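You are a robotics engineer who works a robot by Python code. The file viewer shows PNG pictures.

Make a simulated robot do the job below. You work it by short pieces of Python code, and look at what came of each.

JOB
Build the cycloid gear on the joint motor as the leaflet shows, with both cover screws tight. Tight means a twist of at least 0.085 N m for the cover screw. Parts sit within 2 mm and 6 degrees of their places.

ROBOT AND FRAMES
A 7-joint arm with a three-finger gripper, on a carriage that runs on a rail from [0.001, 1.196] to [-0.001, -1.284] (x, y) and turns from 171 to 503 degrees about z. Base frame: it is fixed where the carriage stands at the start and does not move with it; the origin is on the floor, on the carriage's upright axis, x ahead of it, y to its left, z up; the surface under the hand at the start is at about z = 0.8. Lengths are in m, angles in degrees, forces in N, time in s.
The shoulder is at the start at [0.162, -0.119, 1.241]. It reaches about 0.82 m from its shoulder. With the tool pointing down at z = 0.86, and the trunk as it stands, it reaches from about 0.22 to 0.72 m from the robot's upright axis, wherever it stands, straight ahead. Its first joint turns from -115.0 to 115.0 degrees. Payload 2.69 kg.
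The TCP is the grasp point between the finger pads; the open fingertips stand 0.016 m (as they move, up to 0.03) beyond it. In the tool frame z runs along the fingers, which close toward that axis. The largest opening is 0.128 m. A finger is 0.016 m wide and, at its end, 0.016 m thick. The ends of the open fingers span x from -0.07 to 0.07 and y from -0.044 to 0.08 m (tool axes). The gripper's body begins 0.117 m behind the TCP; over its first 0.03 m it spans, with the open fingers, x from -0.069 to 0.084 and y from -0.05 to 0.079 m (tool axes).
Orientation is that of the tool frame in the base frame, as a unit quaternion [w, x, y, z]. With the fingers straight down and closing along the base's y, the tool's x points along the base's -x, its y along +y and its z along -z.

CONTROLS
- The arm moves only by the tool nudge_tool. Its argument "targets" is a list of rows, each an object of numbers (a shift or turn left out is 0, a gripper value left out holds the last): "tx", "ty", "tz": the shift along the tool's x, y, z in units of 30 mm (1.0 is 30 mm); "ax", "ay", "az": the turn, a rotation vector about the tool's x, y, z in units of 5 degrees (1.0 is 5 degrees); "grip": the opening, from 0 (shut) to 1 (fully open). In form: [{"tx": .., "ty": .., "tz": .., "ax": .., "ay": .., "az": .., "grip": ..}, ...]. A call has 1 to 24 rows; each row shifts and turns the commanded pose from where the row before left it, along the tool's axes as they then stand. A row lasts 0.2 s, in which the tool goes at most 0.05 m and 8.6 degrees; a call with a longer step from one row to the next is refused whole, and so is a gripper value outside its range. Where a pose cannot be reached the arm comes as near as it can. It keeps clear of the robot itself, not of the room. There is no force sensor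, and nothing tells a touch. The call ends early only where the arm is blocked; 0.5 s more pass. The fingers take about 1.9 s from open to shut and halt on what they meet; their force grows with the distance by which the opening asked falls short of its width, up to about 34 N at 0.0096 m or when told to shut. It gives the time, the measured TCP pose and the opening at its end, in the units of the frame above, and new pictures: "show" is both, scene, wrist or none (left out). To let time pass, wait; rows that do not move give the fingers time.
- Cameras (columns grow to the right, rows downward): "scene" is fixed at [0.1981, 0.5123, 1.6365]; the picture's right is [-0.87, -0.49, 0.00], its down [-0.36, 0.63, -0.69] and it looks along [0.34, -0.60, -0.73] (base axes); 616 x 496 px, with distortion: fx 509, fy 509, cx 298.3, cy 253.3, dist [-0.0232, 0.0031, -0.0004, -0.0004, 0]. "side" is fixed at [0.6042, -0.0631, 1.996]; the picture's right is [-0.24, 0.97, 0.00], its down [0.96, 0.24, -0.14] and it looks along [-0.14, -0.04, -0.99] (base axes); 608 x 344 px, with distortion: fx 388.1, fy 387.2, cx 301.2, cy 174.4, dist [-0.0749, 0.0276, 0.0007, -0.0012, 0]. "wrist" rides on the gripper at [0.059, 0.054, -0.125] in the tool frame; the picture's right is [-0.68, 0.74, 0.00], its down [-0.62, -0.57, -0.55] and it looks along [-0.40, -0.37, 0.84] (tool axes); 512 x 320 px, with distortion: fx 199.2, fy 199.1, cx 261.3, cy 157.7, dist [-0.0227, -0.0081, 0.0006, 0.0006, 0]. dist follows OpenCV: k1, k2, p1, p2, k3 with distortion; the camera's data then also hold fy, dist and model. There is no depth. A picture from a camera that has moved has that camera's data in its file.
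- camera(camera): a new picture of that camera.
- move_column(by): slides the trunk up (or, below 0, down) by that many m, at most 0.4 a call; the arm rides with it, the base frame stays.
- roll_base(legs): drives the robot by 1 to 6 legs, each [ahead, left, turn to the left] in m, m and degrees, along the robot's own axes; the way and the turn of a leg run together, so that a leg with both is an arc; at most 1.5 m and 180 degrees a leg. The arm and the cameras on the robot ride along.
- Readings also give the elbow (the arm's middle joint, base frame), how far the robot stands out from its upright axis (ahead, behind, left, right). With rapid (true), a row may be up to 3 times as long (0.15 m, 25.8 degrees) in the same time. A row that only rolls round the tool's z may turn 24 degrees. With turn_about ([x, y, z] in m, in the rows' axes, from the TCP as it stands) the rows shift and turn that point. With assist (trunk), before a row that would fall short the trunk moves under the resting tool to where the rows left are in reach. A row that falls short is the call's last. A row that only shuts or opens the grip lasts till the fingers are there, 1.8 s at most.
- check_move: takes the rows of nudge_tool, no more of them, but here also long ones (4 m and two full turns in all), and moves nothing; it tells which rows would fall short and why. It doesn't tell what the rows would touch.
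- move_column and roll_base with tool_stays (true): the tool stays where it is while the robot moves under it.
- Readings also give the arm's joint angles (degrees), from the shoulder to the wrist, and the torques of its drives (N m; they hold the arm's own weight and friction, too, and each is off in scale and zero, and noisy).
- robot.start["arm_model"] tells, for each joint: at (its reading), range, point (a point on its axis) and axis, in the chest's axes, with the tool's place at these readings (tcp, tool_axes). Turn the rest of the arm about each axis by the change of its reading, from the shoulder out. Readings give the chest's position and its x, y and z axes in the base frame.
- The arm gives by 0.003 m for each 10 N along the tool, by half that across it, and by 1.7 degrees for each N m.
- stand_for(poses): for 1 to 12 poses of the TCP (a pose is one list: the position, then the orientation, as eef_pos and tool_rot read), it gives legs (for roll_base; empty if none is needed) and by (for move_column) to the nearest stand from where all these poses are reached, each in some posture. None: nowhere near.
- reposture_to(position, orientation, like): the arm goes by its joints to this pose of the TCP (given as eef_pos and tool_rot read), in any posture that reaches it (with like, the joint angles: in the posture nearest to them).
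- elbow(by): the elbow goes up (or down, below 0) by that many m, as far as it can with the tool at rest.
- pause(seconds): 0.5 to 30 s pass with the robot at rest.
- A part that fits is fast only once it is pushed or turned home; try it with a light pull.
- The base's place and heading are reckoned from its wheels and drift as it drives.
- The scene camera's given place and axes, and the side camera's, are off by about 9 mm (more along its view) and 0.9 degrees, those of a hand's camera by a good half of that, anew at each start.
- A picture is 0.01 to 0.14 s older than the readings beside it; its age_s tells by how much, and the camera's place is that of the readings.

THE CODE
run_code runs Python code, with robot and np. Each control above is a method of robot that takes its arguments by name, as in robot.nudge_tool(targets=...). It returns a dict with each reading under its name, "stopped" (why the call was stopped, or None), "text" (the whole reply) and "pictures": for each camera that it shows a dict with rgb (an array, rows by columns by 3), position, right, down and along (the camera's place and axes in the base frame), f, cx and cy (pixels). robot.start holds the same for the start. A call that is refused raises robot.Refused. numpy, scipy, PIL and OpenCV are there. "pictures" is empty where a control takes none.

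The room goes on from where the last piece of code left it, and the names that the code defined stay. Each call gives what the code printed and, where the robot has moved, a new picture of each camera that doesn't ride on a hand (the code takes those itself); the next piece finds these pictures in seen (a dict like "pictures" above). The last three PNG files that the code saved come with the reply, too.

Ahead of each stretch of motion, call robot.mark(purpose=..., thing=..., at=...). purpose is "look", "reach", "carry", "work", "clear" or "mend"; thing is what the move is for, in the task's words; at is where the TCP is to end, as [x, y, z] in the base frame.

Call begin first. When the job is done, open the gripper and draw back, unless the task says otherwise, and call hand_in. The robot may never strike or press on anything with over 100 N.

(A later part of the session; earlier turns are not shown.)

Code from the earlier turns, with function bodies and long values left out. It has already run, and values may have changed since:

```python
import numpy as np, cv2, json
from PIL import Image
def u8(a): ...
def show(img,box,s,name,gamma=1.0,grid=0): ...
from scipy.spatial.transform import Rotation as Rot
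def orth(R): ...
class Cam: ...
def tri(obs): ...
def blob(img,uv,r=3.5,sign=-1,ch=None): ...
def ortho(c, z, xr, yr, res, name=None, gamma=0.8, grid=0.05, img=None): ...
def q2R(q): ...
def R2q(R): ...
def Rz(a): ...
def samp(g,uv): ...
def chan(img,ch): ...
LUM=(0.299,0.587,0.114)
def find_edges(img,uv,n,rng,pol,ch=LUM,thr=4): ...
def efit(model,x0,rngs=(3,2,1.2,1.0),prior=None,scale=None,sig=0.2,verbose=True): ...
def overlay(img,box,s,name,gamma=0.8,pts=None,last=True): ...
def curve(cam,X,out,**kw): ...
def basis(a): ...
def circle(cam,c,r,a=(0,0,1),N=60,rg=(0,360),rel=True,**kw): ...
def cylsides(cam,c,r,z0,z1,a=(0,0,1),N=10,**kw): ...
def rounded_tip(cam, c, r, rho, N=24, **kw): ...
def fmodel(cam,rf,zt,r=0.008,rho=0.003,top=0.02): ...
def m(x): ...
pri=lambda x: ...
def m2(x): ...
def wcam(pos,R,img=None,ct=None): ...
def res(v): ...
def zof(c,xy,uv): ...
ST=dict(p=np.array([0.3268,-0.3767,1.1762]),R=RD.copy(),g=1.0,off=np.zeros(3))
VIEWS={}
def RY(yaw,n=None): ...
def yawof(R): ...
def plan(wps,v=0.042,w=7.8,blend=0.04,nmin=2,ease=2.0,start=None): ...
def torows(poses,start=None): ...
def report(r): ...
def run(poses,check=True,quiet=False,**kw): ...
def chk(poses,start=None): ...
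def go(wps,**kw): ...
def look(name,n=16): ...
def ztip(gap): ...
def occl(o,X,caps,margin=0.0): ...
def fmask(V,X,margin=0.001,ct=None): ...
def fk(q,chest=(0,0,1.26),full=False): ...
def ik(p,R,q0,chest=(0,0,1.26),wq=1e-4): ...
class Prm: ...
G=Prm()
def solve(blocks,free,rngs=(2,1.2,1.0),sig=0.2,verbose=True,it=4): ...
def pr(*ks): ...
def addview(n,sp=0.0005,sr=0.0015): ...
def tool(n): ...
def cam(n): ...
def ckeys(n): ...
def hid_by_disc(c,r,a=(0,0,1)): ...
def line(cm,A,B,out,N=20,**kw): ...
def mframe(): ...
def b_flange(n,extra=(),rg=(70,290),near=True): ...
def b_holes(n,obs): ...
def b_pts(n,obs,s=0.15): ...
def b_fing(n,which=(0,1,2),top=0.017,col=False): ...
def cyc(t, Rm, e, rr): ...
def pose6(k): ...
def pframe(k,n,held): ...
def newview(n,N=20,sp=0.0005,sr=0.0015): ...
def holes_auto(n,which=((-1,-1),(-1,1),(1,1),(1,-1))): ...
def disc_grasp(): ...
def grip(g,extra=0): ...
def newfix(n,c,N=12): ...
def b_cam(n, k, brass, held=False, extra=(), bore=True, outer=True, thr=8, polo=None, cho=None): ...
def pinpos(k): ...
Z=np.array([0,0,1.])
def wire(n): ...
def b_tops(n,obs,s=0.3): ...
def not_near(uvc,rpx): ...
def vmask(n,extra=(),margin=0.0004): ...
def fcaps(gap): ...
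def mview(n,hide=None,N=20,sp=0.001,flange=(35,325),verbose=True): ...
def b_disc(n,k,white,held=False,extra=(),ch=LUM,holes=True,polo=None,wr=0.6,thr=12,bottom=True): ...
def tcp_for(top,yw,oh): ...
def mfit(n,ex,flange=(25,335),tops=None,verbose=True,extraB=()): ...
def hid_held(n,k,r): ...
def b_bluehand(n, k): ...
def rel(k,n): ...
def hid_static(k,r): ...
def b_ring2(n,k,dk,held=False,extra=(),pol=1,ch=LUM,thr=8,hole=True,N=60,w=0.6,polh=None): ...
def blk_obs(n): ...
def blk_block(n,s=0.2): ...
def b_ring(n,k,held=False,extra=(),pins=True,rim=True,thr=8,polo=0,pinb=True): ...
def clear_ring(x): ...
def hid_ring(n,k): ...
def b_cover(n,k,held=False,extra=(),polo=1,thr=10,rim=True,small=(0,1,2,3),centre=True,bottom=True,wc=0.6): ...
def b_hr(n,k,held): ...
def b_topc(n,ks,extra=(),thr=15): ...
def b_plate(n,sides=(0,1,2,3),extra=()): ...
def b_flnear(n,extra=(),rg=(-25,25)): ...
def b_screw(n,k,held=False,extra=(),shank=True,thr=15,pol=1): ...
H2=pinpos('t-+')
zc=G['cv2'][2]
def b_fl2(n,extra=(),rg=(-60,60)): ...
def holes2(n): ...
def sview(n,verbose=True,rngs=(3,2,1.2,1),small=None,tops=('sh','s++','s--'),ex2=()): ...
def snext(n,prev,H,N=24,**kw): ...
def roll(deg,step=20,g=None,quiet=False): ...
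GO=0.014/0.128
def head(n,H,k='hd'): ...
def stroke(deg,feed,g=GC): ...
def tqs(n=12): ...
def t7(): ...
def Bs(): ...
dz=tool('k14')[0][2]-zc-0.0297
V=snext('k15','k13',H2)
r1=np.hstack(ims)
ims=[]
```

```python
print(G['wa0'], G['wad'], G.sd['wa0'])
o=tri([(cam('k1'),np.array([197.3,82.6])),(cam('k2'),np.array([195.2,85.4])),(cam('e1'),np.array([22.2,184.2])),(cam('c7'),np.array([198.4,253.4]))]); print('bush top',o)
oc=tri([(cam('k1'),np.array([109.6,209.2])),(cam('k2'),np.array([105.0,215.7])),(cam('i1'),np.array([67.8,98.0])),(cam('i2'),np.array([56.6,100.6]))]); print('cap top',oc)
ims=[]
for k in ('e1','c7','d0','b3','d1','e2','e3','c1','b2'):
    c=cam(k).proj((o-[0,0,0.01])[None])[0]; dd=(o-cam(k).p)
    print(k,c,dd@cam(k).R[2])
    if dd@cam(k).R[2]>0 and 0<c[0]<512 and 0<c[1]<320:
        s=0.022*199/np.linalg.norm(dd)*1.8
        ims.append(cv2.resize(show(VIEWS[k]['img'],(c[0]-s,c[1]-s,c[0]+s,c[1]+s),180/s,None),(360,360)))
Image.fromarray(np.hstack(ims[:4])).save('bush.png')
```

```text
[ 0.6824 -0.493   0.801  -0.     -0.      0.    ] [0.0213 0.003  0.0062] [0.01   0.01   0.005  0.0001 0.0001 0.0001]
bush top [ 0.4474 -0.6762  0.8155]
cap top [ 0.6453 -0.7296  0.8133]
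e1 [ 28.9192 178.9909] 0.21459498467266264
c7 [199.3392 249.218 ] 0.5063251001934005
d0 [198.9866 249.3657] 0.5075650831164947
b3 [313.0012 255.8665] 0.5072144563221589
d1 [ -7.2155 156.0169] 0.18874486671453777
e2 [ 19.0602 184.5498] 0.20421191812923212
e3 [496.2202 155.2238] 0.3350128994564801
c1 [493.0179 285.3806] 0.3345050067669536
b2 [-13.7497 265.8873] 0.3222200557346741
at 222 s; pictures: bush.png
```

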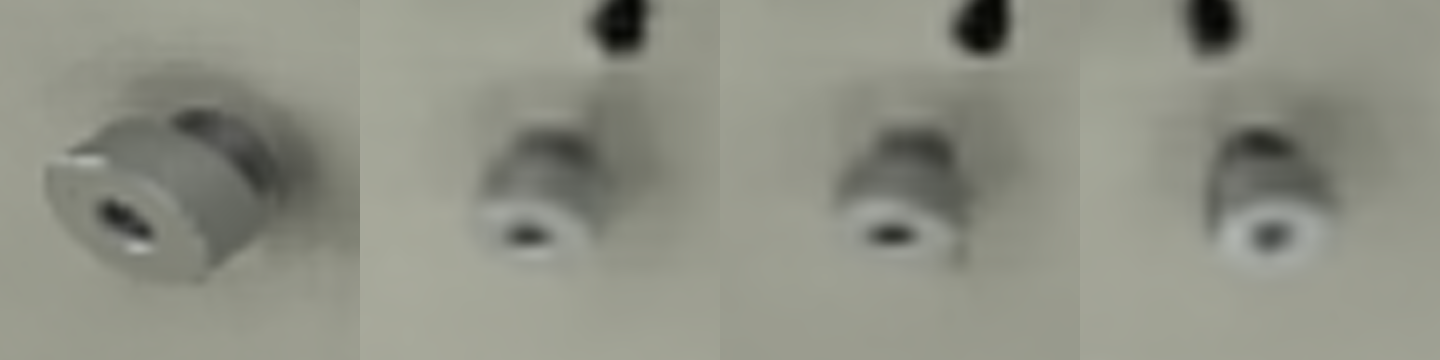

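```python
G.add('bu0',np.r_[o,0,0,0],[.004,.004,.003,1e-4,1e-4,1e-4])
G.add('bud',[0.0118,0.0095,0.0036,0.0078,0.0175],[.002,.003,.001,.001,.002])  # flange r, flange h, hole r, neck r, total h
def b_bush(n,k,held=False,extra=(),pol=1,thr=6,neck=True,hole=True,ch=LUM,w=0.6):
    def fn(G):
        cm=cam(n); o,R=pframe(k,n,held); d=G['bud']; mk=vmask(n,extra); a=R[:,2]; kw=dict(pol=pol,ch=ch,thr=thr,w=w)
        L=[circle(cm,o-a*0.0003,d[0],a,N=26,rg=(95,265),mask=mk,**kw)]+cylsides(cm,o,d[0],-d[1]+0.001,-0.001,a,N=6,mask=mk,**kw)
        L+=[circle(cm,o-a*(d[1]-0.0002),d[0],a,N=9,rg=r,mask=mk,**kw) for r in (((45,85),(-85,-45)) if neck else ((3,85),(-85,-3)))]
        if hole: L.append(circle(cm,o-a*0.0003,d[2],a,N=18,mask=mk,pol=1,ch=LUM,thr=10,w=0.8,rmax=1.5))
        if neck:
            m2=lambda X:mk(X)&hid_by_disc(o-a*d[1],d[0]+0.0008,a)(cm,X)
            L+=cylsides(cm,o,d[3],-d[4]+0.001,-d[1],a,N=8,mask=m2,**kw)+[circle(cm,o-a*(d[4]-0.0003),d[3],a,N=12,rg=(-80,80),mask=m2,**kw)]
        return L
    return (ckeys(n)+[k,'bud'],fn)
Bs=[b_bush('k1','bu0',neck=False),b_bush('k2','bu0',neck=False),b_bush('e1','bu0'),b_bush('e2','bu0'),b_bush('d0','bu0',hole=False)]
solve(Bs,['bu0','bud'],rngs=(3,2,1.2,1)); pr('bu0'); pr('bud')
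ims=[]
for k in ('k1','e1','e2','d0'):
    c=cam(k).proj((o-[0,0,0.008])[None])[0]; s=int(0.022*199/np.linalg.norm(o-cam(k).p)*(1.0 if k=='k1' else 1.8)); c=np.round(c).astype(int)
    ims.append(cv2.resize(overlay(VIEWS[k]['img'],(c[0]-s,c[1]-s,c[0]+s,c[1]+s),200/s,None),(400,400)))
Image.fromarray(np.hstack(ims[:4])).save('bush.png')
```

```text
blocks n:med px 44:0.31 46:0.36 85:0.21 80:0.13 47:0.17
   bu0 [ 447.43 -676.46  814.77   -0.     -0.      0.  ] +- [0.04 0.06 0.06 0.1  0.1  0.1 ]
   bud [12.32  9.17  3.51  7.77 17.67] +- [0.05 0.18 0.05 0.16 0.18]
at 222 s; pictures: bush.png
```

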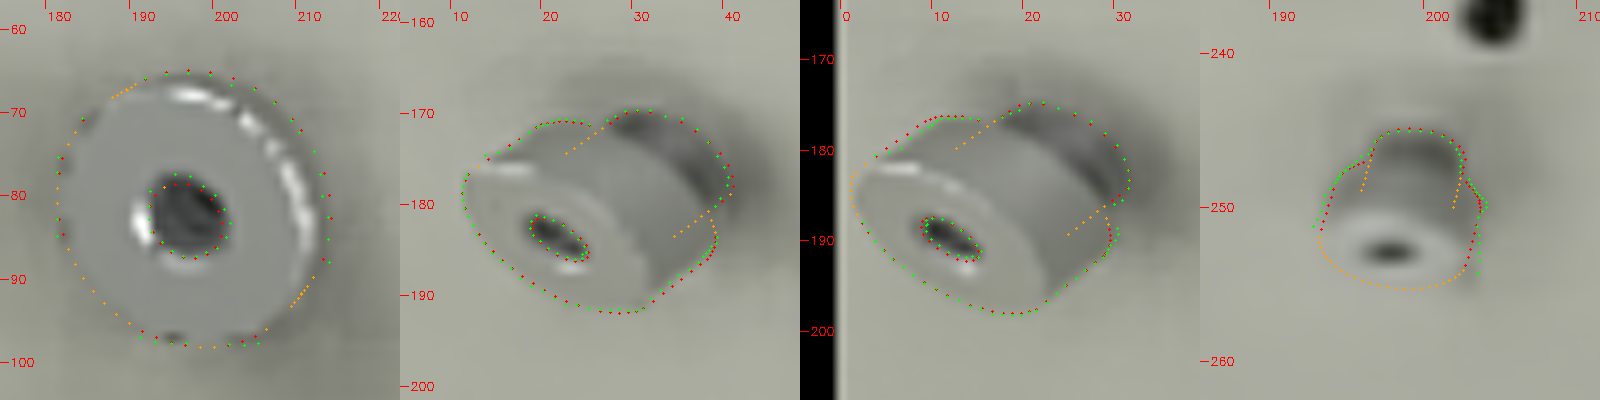

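```python
p0=ST['p'].copy()
hov=np.array([G['bu0'][0]+0.0012,G['bu0'][1]+0.0005,0.850])
gB=0.036/0.128
print(ztip(0.036),ztip(0.0246))
robot.mark(purpose='clear',thing='second cover screw',at=[float(p0[0]),float(p0[1]),0.975])
grip(GO)
robot.mark(purpose='reach',thing='grey bush',at=[float(hov[0]),float(hov[1]),0.839])
wps=[(p0+[0,0,0.042],RY(-16),GO),(np.array([0.468,-0.48,0.965]),RY(3),gB),(hov+[0,0,0.045],RY(15),gB),(hov,RY(15),gB)]
ps=plan(wps,v=[0.02,0.042,0.042,0.02],w=8.2,blend=[0.016,0.08,0.03])
print(len(ps)); print(chk(ps[:24])['text'])
run(ps)
V=newview('l1',24,0.001); G.v['v_l1'][:]=G['v_k1']; G.mu['v_l1'][:3]=[-0.001,-0.0005,0.0005]
show(V['img'],(0,0,512,320),2.2,'l1.png',gamma=0.9,grid=50)
```

```text
0.030283960397178084 0.029714786100814215
t 222.6 cmd [ 0.5009 -0.2254  0.9355] yaw -16.0 err mm [-0.7  0.1  2.7] deg [-0.34  0.05 -0.1 ] gap 0.014 stopped None
   q [-28.8, 15.9, 16.3, 115.4, -15.4, 56.6, 14.2] tq [-0.61, -0.69, -13.63, -3.39, -0.08, -0.05, -0.01]
17
every row is in reach
t 226.4 cmd [ 0.4486 -0.676   0.85  ] yaw 15.0 err mm [-0.3 -0.7  2.8] deg [0.1  0.13 0.06] gap 0.0361 stopped None
   q [26.1, 18.1, 32.2, 113.4, -10.2, 40.1, -69.5] tq [-0.73, -0.07, -16.84, -2.93, -0.04, -0.09, -0.01]
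at 226 s; pictures: scene, side, l1.png
```

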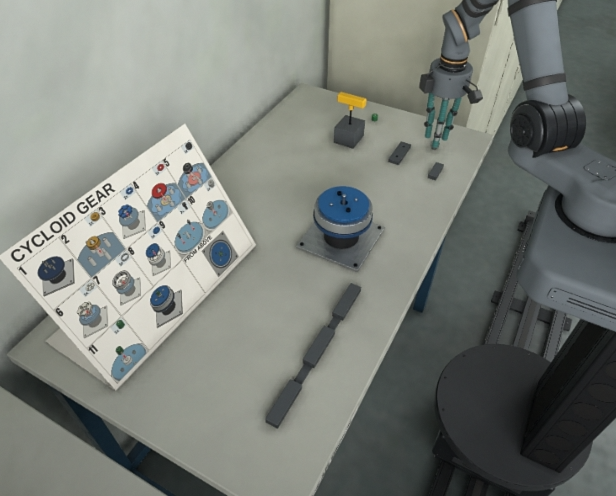

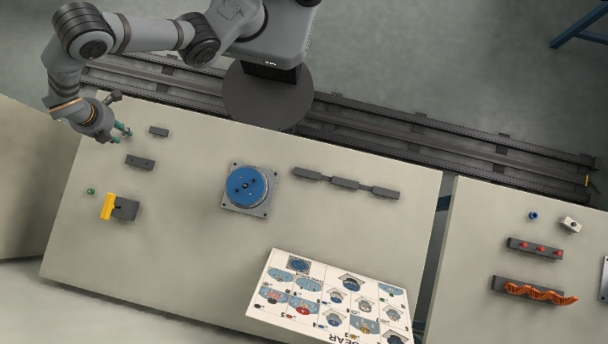

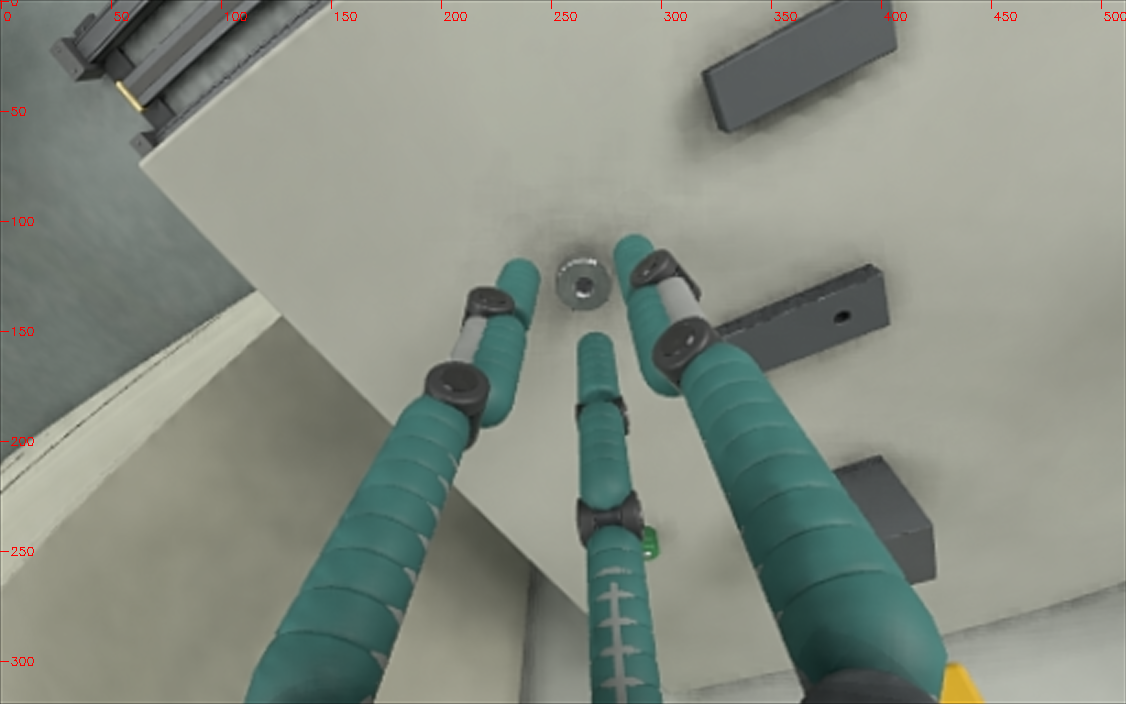

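```python
n='l1'
G.add('bu1',np.r_[G['bu0'][:2],0.8151,0,0,0],[.0006,.0006,.0003,1e-4,1e-4,1e-4])
G.sd['v_l1'][2]=0.0005
ob=blk_obs(n); print(ob)
Bs=[b_bush(n,'bu1',neck=False),b_pts(n,ob)]
solve(Bs,['v_'+n,'bu1'],rngs=(3,2,1.2,1)); pr('v_'+n); pr('bu1')
print('bush - tool mm',np.round((G['bu1'][:3]-tool(n)[0])*1000,2))
overlay(V['img'],(240,105,290,150),16,'l1b.png')
```

```text
{'blk2': array([382.5549, 143.3297])}
blocks n:med px 62:0.22 2:0.06
   v_l1 [-1.02 -1.83  0.44 -0.33  0.15 -0.56] +- [0.38 0.23 0.38 1.46 1.47 1.43]
   bu1 [ 447.53 -677.1   815.04   -0.     -0.      0.  ] +- [0.3  0.28 0.28 0.1  0.1  0.1 ]
bush - tool mm [ -0.07   0.69 -35.4 ]
at 226 s; pictures: l1b.png
```

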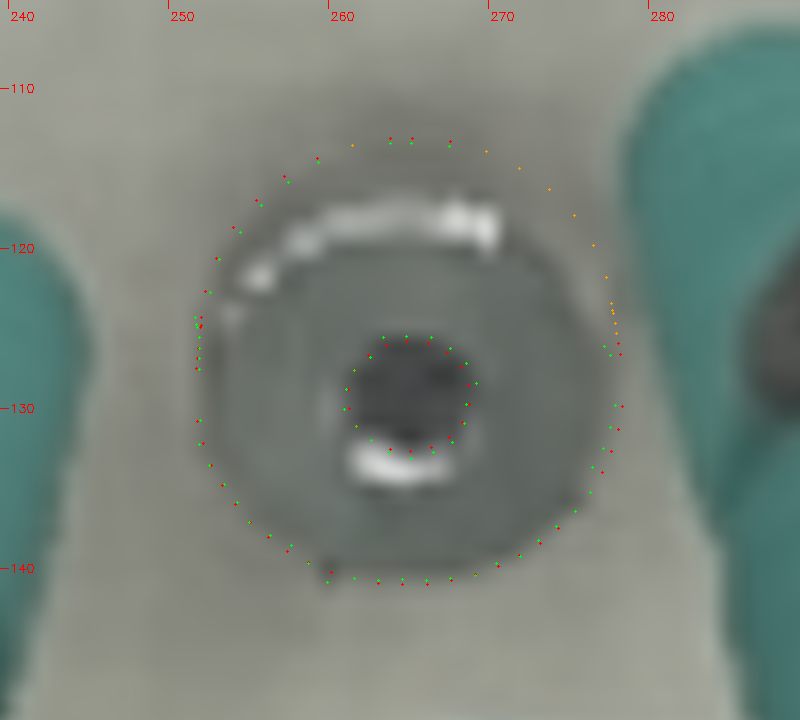

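```python
p1=ST['p']+[0.0,0.0006,-0.0116]
go([(p1,None,0.031/0.128)],v=0.005,ease=1.0)
n='l2'; V=newview(n,16,0.0007); G.v['v_l2'][:]=G['v_l1']; G.mu['v_l2'][:]=G['v_l1']; G.sd['v_l2'][2]=0.0003
solve([b_bush(n,'bu1',neck=False),b_pts(n,blk_obs(n))],['v_'+n],rngs=(3,2,1.2,1)); pr('v_'+n)
d=(G['bu1'][:3]-tool(n)[0])*1000; print('bush - tool mm',np.round(d,2))
assert np.hypot(d[0],d[1])<1.2 and -25<d[2]<-22.5
gBc=0.018/0.128
grip(gBc)
V3=newview('l3',24,0.0001); G.v['v_l3'][:]=G['v_l2']
show(V3['img'],(235,105,295,160),12,'l3.png',gamma=0.9)
print(pinpos('sh'))
```

```text
t 227.4 cmd [ 0.4486 -0.6754  0.8384] yaw 15.0 err mm [ 0.2 -0.8  2.2] deg [0.1  0.13 0.06] gap 0.0316 stopped None
   q [25.8, 18.4, 33.8, 114.0, -9.5, 37.4, -68.7] tq [-0.41, -0.55, -16.6, -2.8, -0.05, -0.07, -0.04]
blocks n:med px 50:0.28 2:0.05
   v_l2 [-0.17 -1.37  0.29 -0.62  0.35 -1.  ] +- [0.13 0.1  0.2  1.35 1.42 1.08]
bush - tool mm [ -0.92  -0.37 -23.65]
t 228.2 cmd [ 0.4486 -0.6754  0.8384] yaw 15.0 err mm [ 0.3 -0.7  2.1] deg [0.1  0.13 0.06] gap 0.0234 stopped None
   q [25.8, 18.4, 33.8, 114.0, -9.5, 37.4, -68.7] tq [-0.02, -0.45, -16.49, -2.81, -0.07, -0.02, -0.06]
[ 0.52   -0.2444  0.8725]
at 228 s; pictures: scene, side, l3.png
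```

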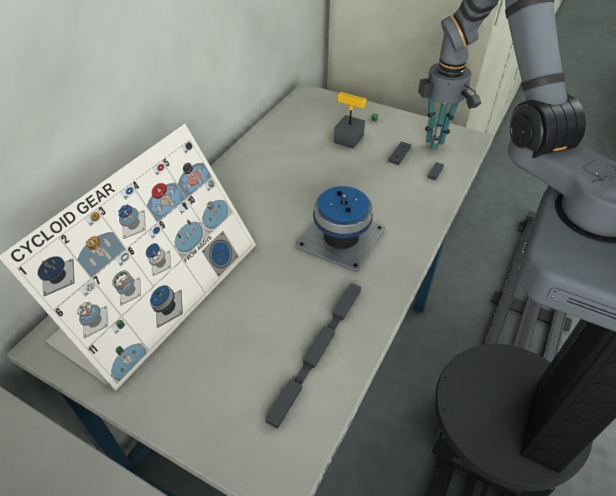

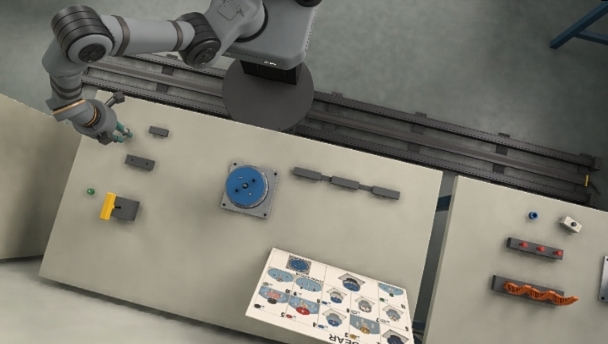

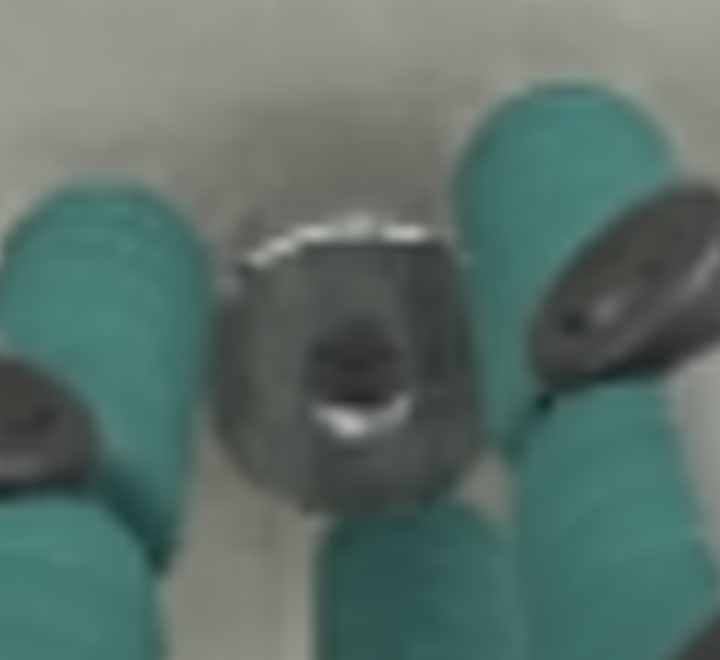

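```python
SH=pinpos('sh')[:2].copy()
p0=ST['p'].copy()
hov=np.array([SH[0]+0.0006,SH[1]+0.0003,0.9700])
robot.mark(purpose='carry',thing='grey bush',at=[float(hov[0]),float(hov[1]),0.9396])
wps=[(p0+[0,0,0.05],None,None),(np.array([0.492,-0.42,0.992]),None,None),(np.array([hov[0],hov[1],0.992]),None,None),(hov,None,None)]
ps=plan(wps,v=[0.025,0.042,0.042,0.012],w=8.2,blend=[0.03,0.07,0.014])
print(len(ps)); print(chk(ps[:24])['text'])
run(ps)
n='l4'; V=newview(n,24,0.002); G.v['v_l4'][:]=[-0.0006,-0.0003,0.0005,0,0,0]
held_ex=[lambda cm,X:~occl(cm.p,X,[(tool(n)[0]-Z*0.026,tool(n)[0]-Z*0.034,0.0135)])]
t=sview(n,tops=('s++','s--'),ex2=held_ex); print('tool-shaft',np.round((t-[SH[0],SH[1],zc])*1000,2))
G.add('buh',[0,0,-0.0235,0,0,0],[.0005,.0005,.0007,.01,.01,1e-4])
solve([b_bush(n,'buh',held=True,neck=False,pol=0,ch=np.array([-0.7,0,0.7]),thr=5)],['buh'],rngs=(2,1.2,1)); pr('buh')
a=overlay(V['img'],(235,100,295,160),10,None); b=show(V['img'],(165,50,365,250),3,None,gamma=0.9)
Image.fromarray(np.hstack([a,b])).save('l4.png')
```

```text
17
every row is in reach
t 231.9 cmd [ 0.5206 -0.2441  0.97  ] yaw 15.0 err mm [0.5 1.4 2.8] deg [0.1  0.13 0.06] gap 0.0234 stopped None
   q [-20.4, 7.8, 14.8, 108.1, -18.2, 66.9, -20.6] tq [-0.49, -0.32, -14.03, -4.08, -0.06, -0.08, -0.04]
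blocks n:med px 34:0.19 19:0.41 28:0.40 39:0.15 4:0.13
   v_l4 [ 0.7   0.91  1.14  0.64 -1.11 -1.11] +- [0.17 0.16 0.26 1.08 1.11 0.93]
tool-shaft [ 1.3   1.21 64.4 ]
blocks n:med px 27:0.11
   buh [ -0.49  -0.15 -23.72  -1.42  -0.08   0.  ] +- [0.22 0.2  0.54 9.56 9.59 0.1 ]
at 232 s; pictures: scene, side, l4.png
```

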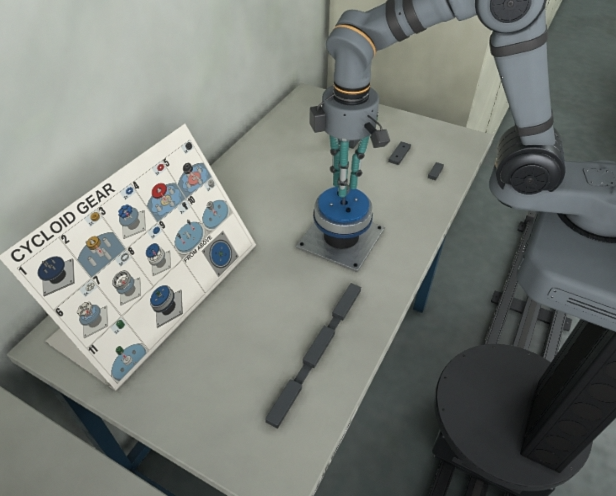

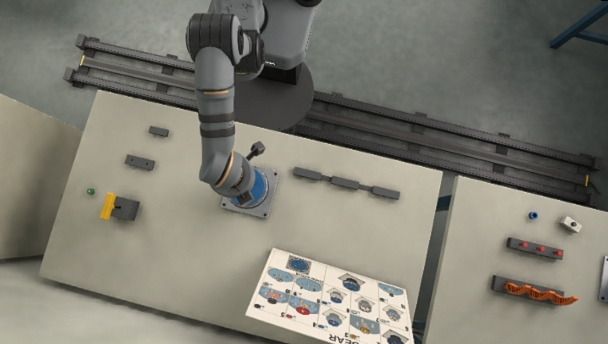

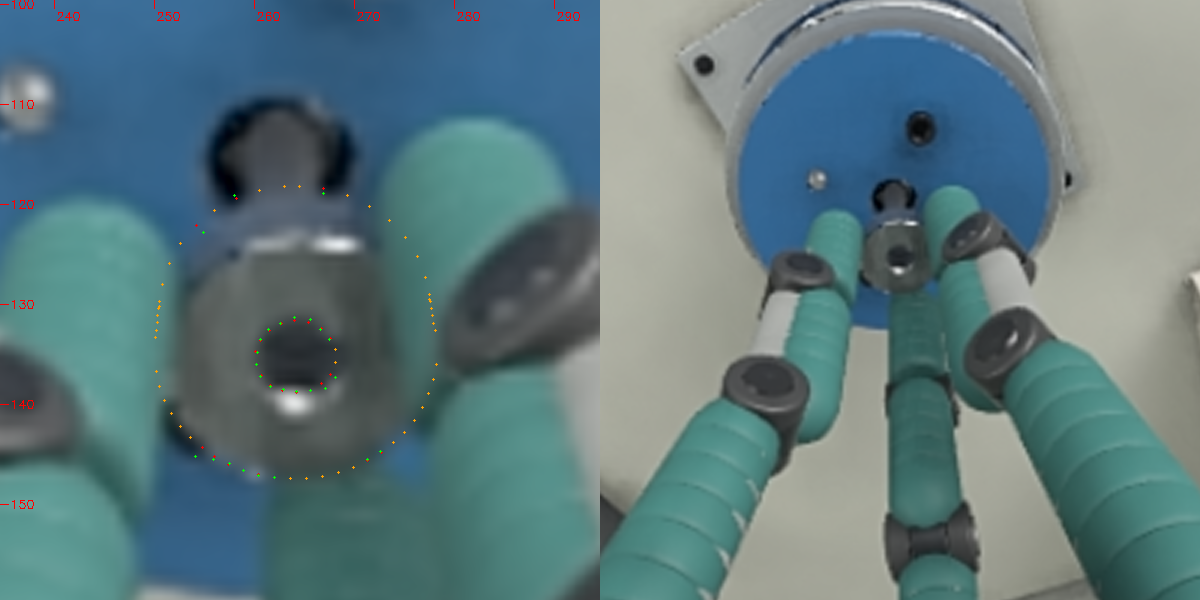

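```python
go([(ST['p']+[-0.0011,-0.0011,-0.003],None,None)],v=0.003,ease=0.5)
def bview(n,prev):
    V=newview(n,24,0.002); G.v['v_'+n][:]=G['v_'+prev]
    ex=[lambda cm,X:~occl(cm.p,X,[(tool(n)[0]-Z*0.026,tool(n)[0]-Z*0.034,0.0135)])]
    t=sview(n,tops=('s++','s--'),ex2=ex); print('tool-shaft',np.round((t-[SH[0],SH[1],zc])*1000,2)); return V
V=bview('l5','l4')
show(V['img'],(235,100,295,160),12,'l5.png',gamma=0.8)
```

```text
t 232.6 cmd [ 0.5195 -0.2452  0.967 ] yaw 15.0 err mm [-1.5  0.9  2.4] deg [0.1  0.13 0.06] gap 0.0234 stopped None
   q [-20.4, 8.0, 14.6, 109.4, -17.8, 65.6, -20.3] tq [-0.15, -0.24, -13.78, -4.07, -0.05, 0.08, -0.06]
blocks n:med px 35:0.17 20:0.41 31:0.38 20:0.13 4:0.06
   v_l5 [-0.79  0.51  0.52  1.18 -1.27 -0.89] +- [0.16 0.15 0.24 1.04 1.11 0.94]
tool-shaft [-1.29 -0.29 60.78]
at 233 s; pictures: scene, side, l5.png
```

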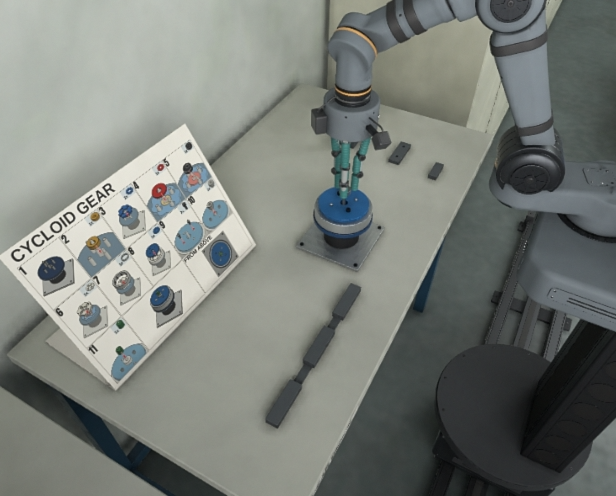

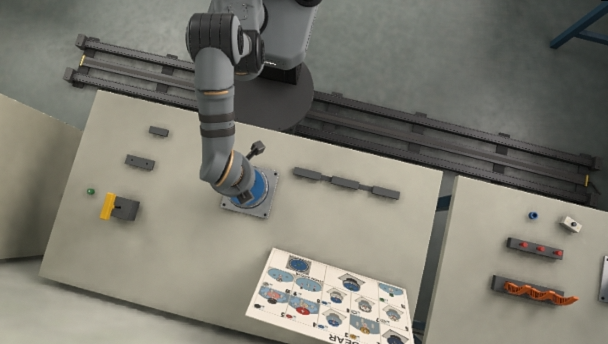

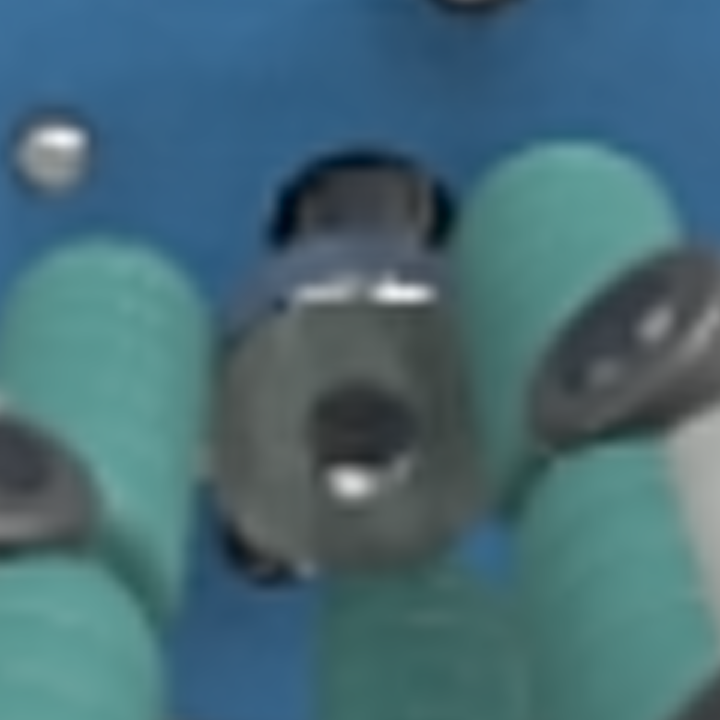

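```python
go([(ST['p']+[0.0011,0.0003,-0.0004],None,None)],v=0.003,ease=0.5)
V=bview('l6','l5')
```

```text
t 233.3 cmd [ 0.5206 -0.2449  0.9666] yaw 15.0 err mm [0.3 0.6 2.1] deg [0.1  0.13 0.06] gap 0.0234 stopped None
   q [-20.4, 8.0, 15.0, 108.8, -17.9, 65.9, -20.4] tq [-0.3, -0.53, -13.52, -3.94, -0.1, 0.03, -0.04]
blocks n:med px 39:0.25 18:0.31 30:0.36 42:0.16 4:0.09
   v_l6 [ 0.52  0.22  0.77  0.75 -1.04 -1.37] +- [0.16 0.15 0.24 1.03 1.08 0.91]
tool-shaft [ 1.12 -0.28 60.63]
at 233 s; pictures: scene, side
```

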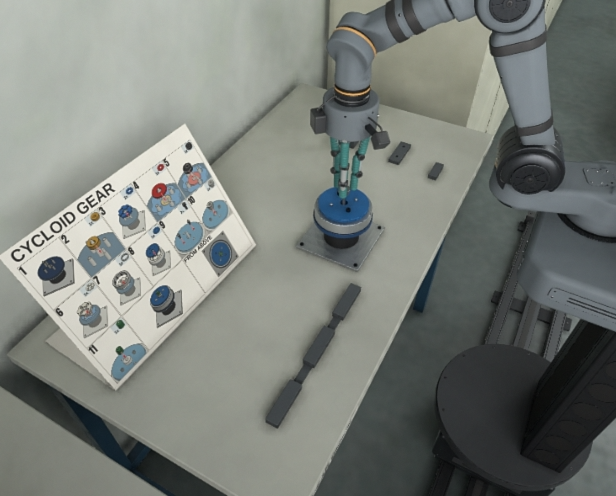

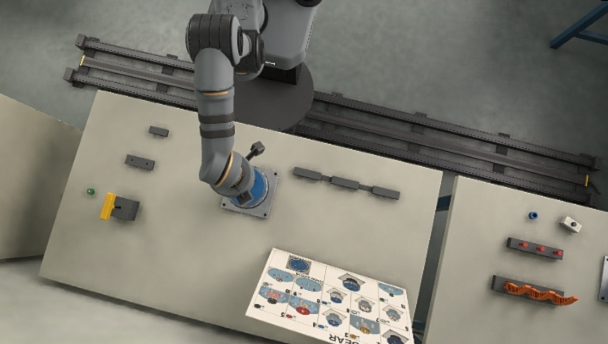

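```python
go([(ST['p']+[-0.0004,0.0003,-0.0005],None,None),(ST['p']+[-0.0004,0.0003,-0.004],None,None)],v=0.0015,ease=0.5,blend=0)
V=bview('l7','l6')
a=show(V['img'],(235,100,295,160),9,None,gamma=0.8); b=show(VIEWS['l6']['img'],(235,100,295,160),9,None,gamma=0.8)
Image.fromarray(np.hstack([a,b])).save('l7.png')
```

```text
t 234.3 cmd [ 0.5202 -0.2446  0.9626] yaw 15.0 err mm [-1.  -0.   2.6] deg [0.11 0.01 0.06] gap 0.0234 stopped None
   q [-20.5, 8.1, 15.2, 109.5, -17.5, 64.7, -20.0] tq [-0.22, -0.28, -13.8, -3.81, -0.02, -0.13, -0.04]
blocks n:med px 33:0.18 20:0.16 24:0.62 35:0.13 4:0.14
   v_l7 [ 0.06  0.23  1.13  1.26 -0.55 -1.99] +- [0.15 0.14 0.23 1.   1.08 0.93]
tool-shaft [ 0.26  0.03 56.99]
at 234 s; pictures: scene, side, l7.png
```

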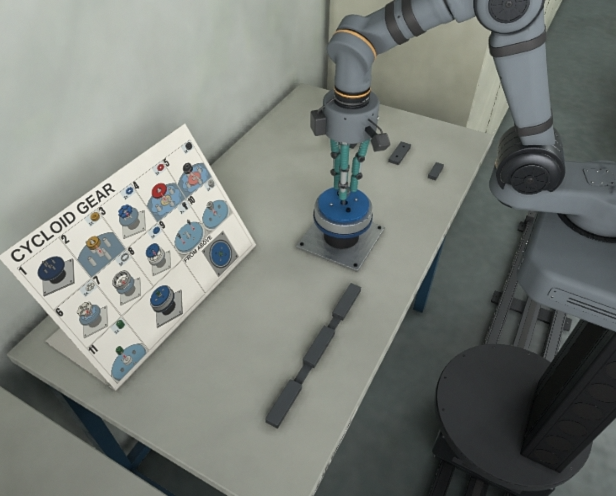

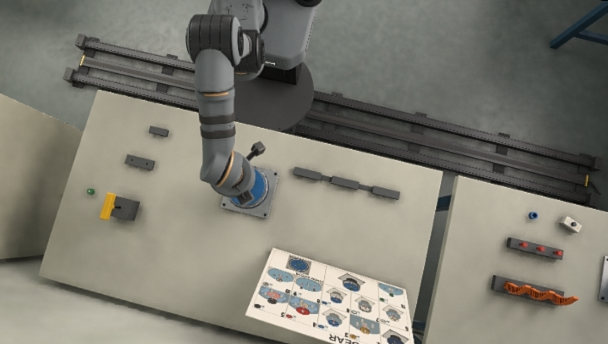

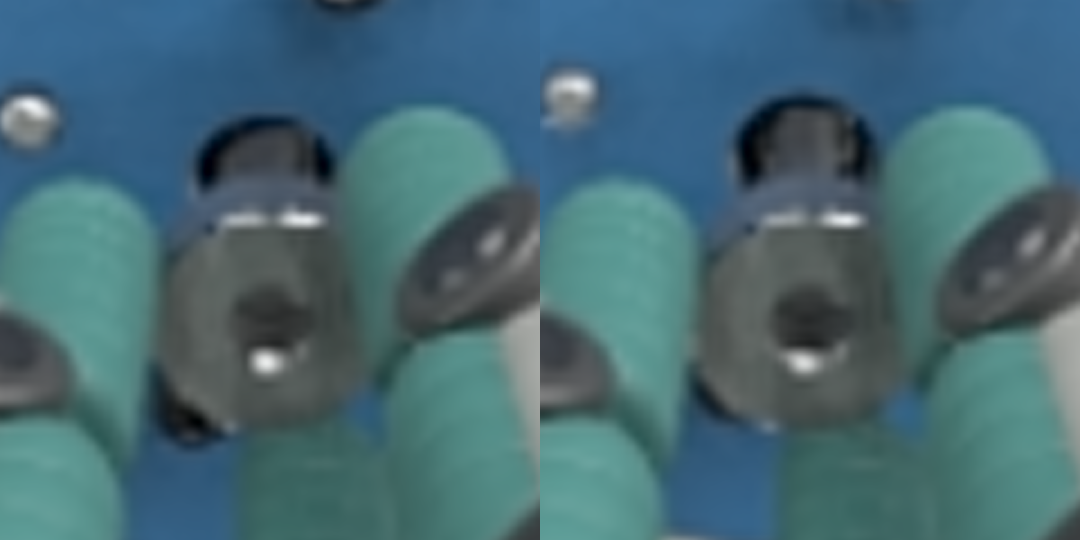

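```python
r=go([(ST['p']+[0,0,-0.0190],None,None)],v=0.004,ease=1.0)
assert r['joint torques'][2]<-12.0
r=go([(ST['p']+[0,0,-0.0055],None,None)],v=0.002,ease=0.5)
V=bview('l8','l7')
show(V['img'],(215,85,315,175),8,'l8.png',gamma=0.8)
```

```text
t 235.8 cmd [ 0.5202 -0.2446  0.9436] yaw 15.0 err mm [0.3 1.1 2. ] deg [0.1  0.13 0.06] gap 0.0234 stopped None
   q [-20.8, 8.5, 17.1, 111.9, -15.9, 59.6, -18.5] tq [0.17, -0.29, -13.46, -3.58, -0.02, -0.27, -0.04]
t 236.8 cmd [ 0.5202 -0.2446  0.9381] yaw 15.0 err mm [0.  0.2 3.6] deg [0.11 0.01 0.06] gap 0.0234 stopped None
   q [-20.8, 8.6, 17.5, 112.6, -15.4, 58.2, -18.2] tq [-0.42, -0.33, -12.69, -3.14, 0.03, 0.07, -0.03]
blocks n:med px 42:0.30 11:0.09 27:0.34 39:0.14 4:0.11
   v_l8 [-0.09  0.17  1.84  2.46 -1.7  -2.16] +- [0.12 0.12 0.21 0.99 1.03 0.87]
tool-shaft [ 0.11 -0.03 33.2 ]
at 237 s; pictures: scene, side, l8.png
```

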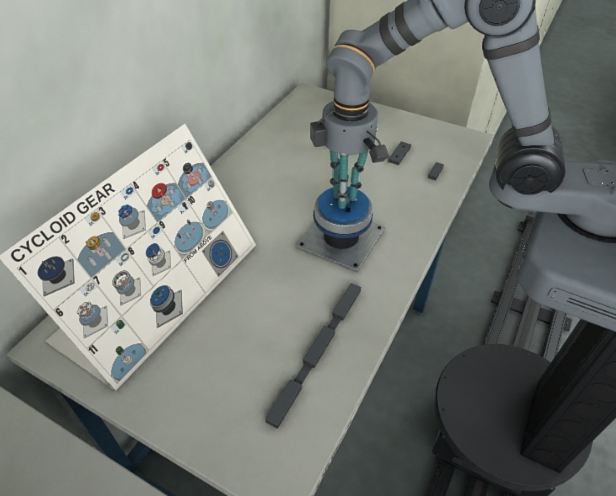

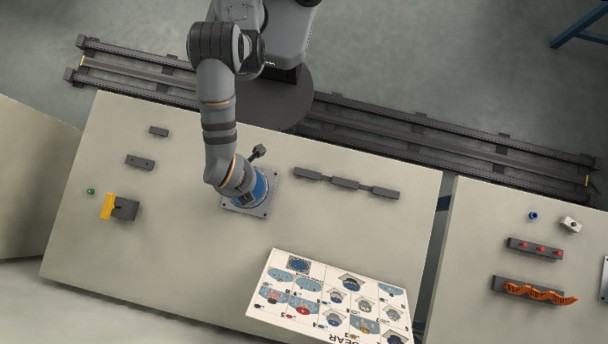

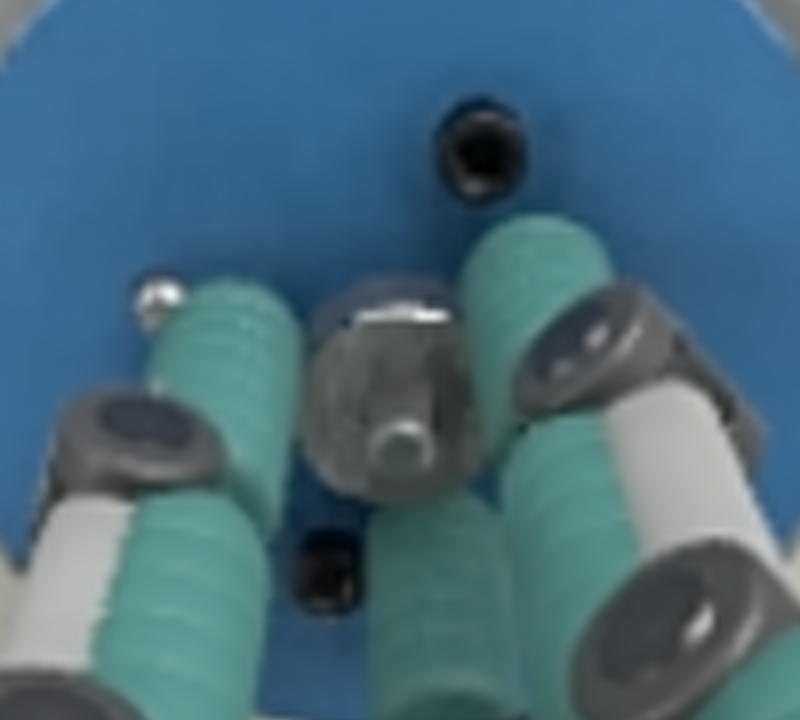

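```python
robot.mark(purpose='work',thing='grey bush',at=[float(x) for x in ST['p']-[0,0,0.002]])
r=go([(ST['p']+[0,0,-0.002],None,None)],v=0.002,ease=0.5)
V=bview('l9','l8')
a=show(V['img'],(235,100,295,160),9,None,gamma=0.8); b=show(VIEWS['l8']['img'],(235,100,295,160),9,None,gamma=0.8)
Image.fromarray(np.hstack([b,a])).save('l9.png')
# cap model from the earlier views
G.add('cp0',np.r_[oc,0,0,0],[.004,.004,.003,1e-4,1e-4,1e-4]); G.add('cpd',[0.0093,0.0155,0.003],[.002,.003,.001])
GR=np.array([0.5,-0.6,0.5])
def b_cap(n,k,held=False,extra=(),pol=1,thr=6,ch=np.array([0.6,0,0.4]),w=0.6,spot=True,bottom=True):
    def fn(G):
        cm=cam(n); o,R=pframe(k,n,held); d=G['cpd']; mk=vmask(n,extra); a=R[:,2]; kw=dict(pol=pol,ch=ch,thr=thr,w=w)
        L=[circle(cm,o-a*0.0003,d[0],a,N=26,rg=(95,265),mask=mk,**kw)]+cylsides(cm,o,d[0],-d[1]+0.001,-0.001,a,N=8,mask=mk,**kw)
        if bottom: L+=[circle(cm,o-a*(d[1]-0.0002),d[0],a,N=22,rg=(-85,85),mask=mk,**kw)]
        if spot: L.append(circle(cm,o,d[2],a,N=14,mask=mk,pol=-1,ch=np.array([0.6,0,0.4]),thr=10,w=0.7,rmax=1.5))
        return L
    return (ckeys(n)+[k,'cpd'],fn)
solve([b_cap(k,'cp0') for k in ('k1','k2','i1','i2')],['cp0','cpd'],rngs=(3,2,1.2,1)); pr('cp0'); pr('cpd')
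ims=[]
for k in ('k1','i1','i2'):
    c=cam(k).proj((oc-[0,0,0.008])[None])[0]; s=int(0.022*199/np.linalg.norm(oc-cam(k).p)*1.2); c=np.round(c).astype(int)
    ims.append(cv2.resize(overlay(VIEWS[k]['img'],(c[0]-s,c[1]-s,c[0]+s,c[1]+s),200/s,None),(400,400)))
Image.fromarray(np.hstack(ims)).save('cap.png')
```

```text
t 237.4 cmd [ 0.5202 -0.2446  0.9361] yaw 15.0 err mm [0.  0.1 5.6] deg [ 0.26 -0.2  -0.07] gap 0.0234 stopped None
   q [-20.8, 8.6, 17.5, 112.6, -15.3, 58.0, -18.2] tq [-0.01, -0.45, -10.03, -2.35, -0.01, -0.16, -0.02]
blocks n:med px 41:0.26 11:0.11 28:0.42 36:0.14 4:0.10
   v_l9 [-0.03  0.26  3.91  3.09 -2.05 -2.  ] +- [0.13 0.12 0.2  1.01 1.05 0.87]
tool-shaft [ 0.17  0.06 33.27]
blocks n:med px 76:0.61 67:0.51 72:0.14 71:0.14
   cp0 [ 644.93 -730.12  812.94   -0.      0.      0.  ] +- [0.13 0.1  0.14 0.1  0.1  0.1 ]
   cpd [ 8.82 15.31  2.67] +- [0.04 0.14 0.08]
at 237 s; pictures: scene, side, l9.png, cap.png
```

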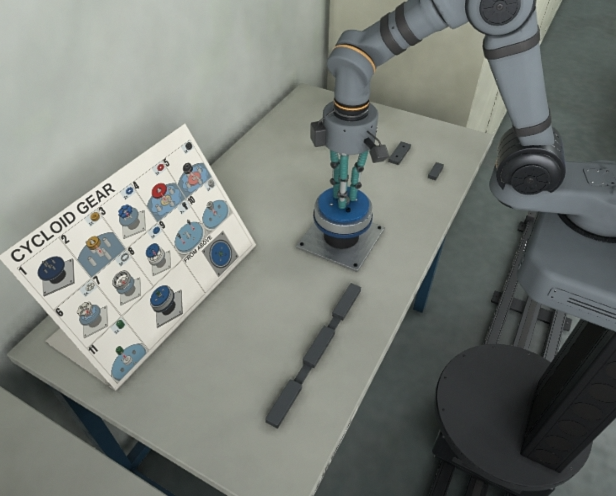

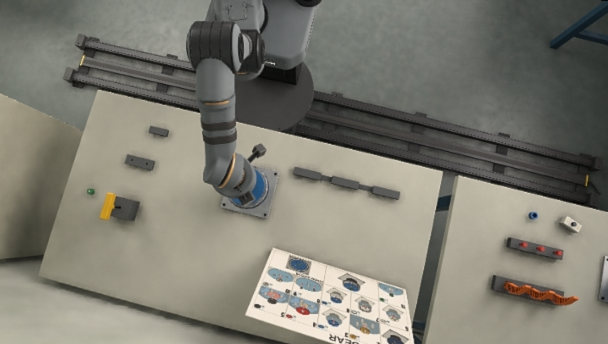

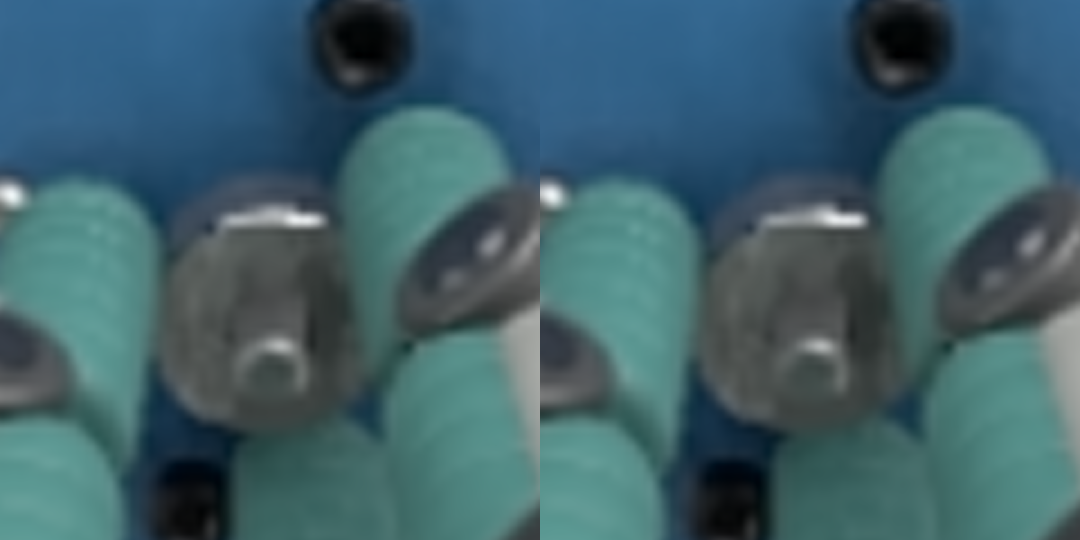

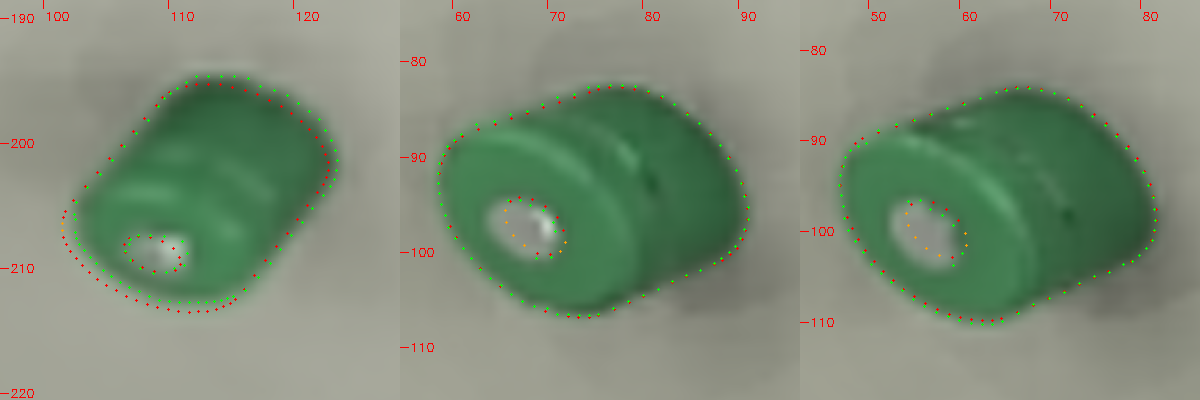

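```python
def R2q(R):
    q=Rot.from_matrix(R).as_quat(); return [float(q[3]),float(q[0]),float(q[1]),float(q[2])]
cp=G['cp0'][:3]
for yaw in (15,-20):
    poses=[[float(cp[0]),float(cp[1]),z]+R2q(RY(yaw)) for z in (0.832,0.90)]+[[0.52,-0.244,z]+R2q(RY(15)) for z in (0.94,1.0)]
    print(robot.stand_for(poses=poses)['text'])
print(ST['r']['text'])
```

```text
legs: [[-0.0008, -0.1535, 0.0], [0.0, 0.0, -15.0]]
by: 0.1
legs: [[-0.0008, -0.1535, 0.0], [0.0, 0.0, -15.0]]
by: 0.1
time_s: 237.4
eef_pos: [0.5202, -0.2445, 0.9417]
tool_rot: [0.002, -0.13, 0.992, 0.002]
finger_gap: 0.0234
joint angles: [-20.8, 8.6, 17.5, 112.6, -15.3, 58.0, -18.2]
joint torques: [-0.01, -0.45, -10.03, -2.35, -0.01, -0.16, -0.02]
elbow: [0.3259, -0.2902, 1.3455]
joints allow a turn about the tool's z of: [200.0, -160.0]
trunk travel left (down, up): [-0.698, 0.292]
robot x, y, heading: [-0.0007, -0.3656, 0.4]
stands out: [0.582, 0.218, 1.777, 1.124]
chest position: [0.0006, -0.3703, 1.0818]
chest axes: [[1.0, 0.003, 0.0006], [-0.003, 1.0, 0.0002], [-0.0006, -0.0002, 1.0]]
at 237 s; pictures: scene, side
```

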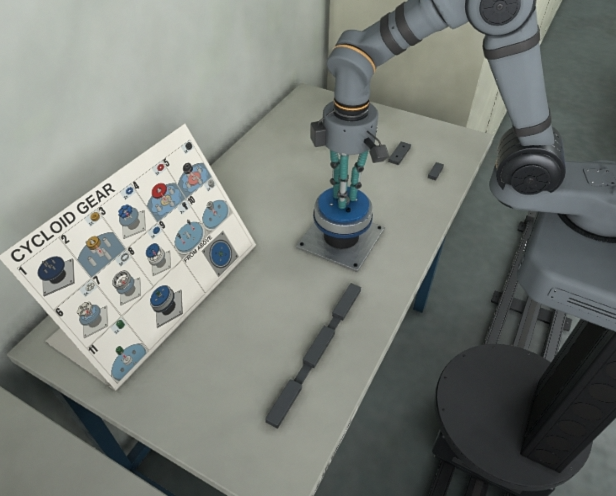

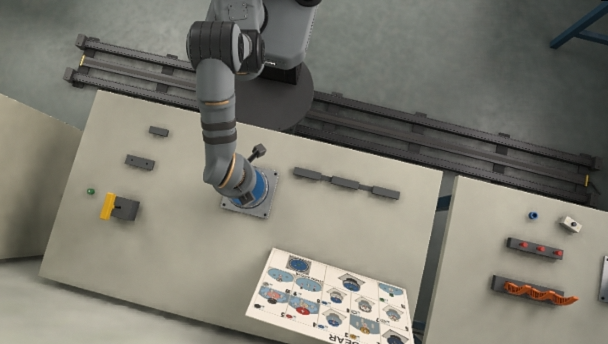

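```python
for dy in (0.15,0.20,0.25):
    s=np.array([0,dy,0])
    wps=[(ST['p']+[0,0,0.05],None,None),(np.array([0.575,-0.66,0.96])+s,None,None),(np.array([cp[0]+0.02,cp[1],0.90])+s,None,None),(np.array([cp[0]+0.02,cp[1],0.828])+s,None,None),(np.array([0.575,-0.66,0.96])+s,None,None),(np.array([0.52,-0.244,1.0])+s,None,None),(np.array([0.52,-0.244,0.935])+s,None,None)]
    ps=plan(wps,v=0.07,blend=0.0)
    print(dy,len(ps),chk(ps)['text'])
```

```text
0.15 19 every row is in reach
0.2 19 every row is in reach
0.25 18 every row is in reach
at 237 s; pictures: scene, side
```

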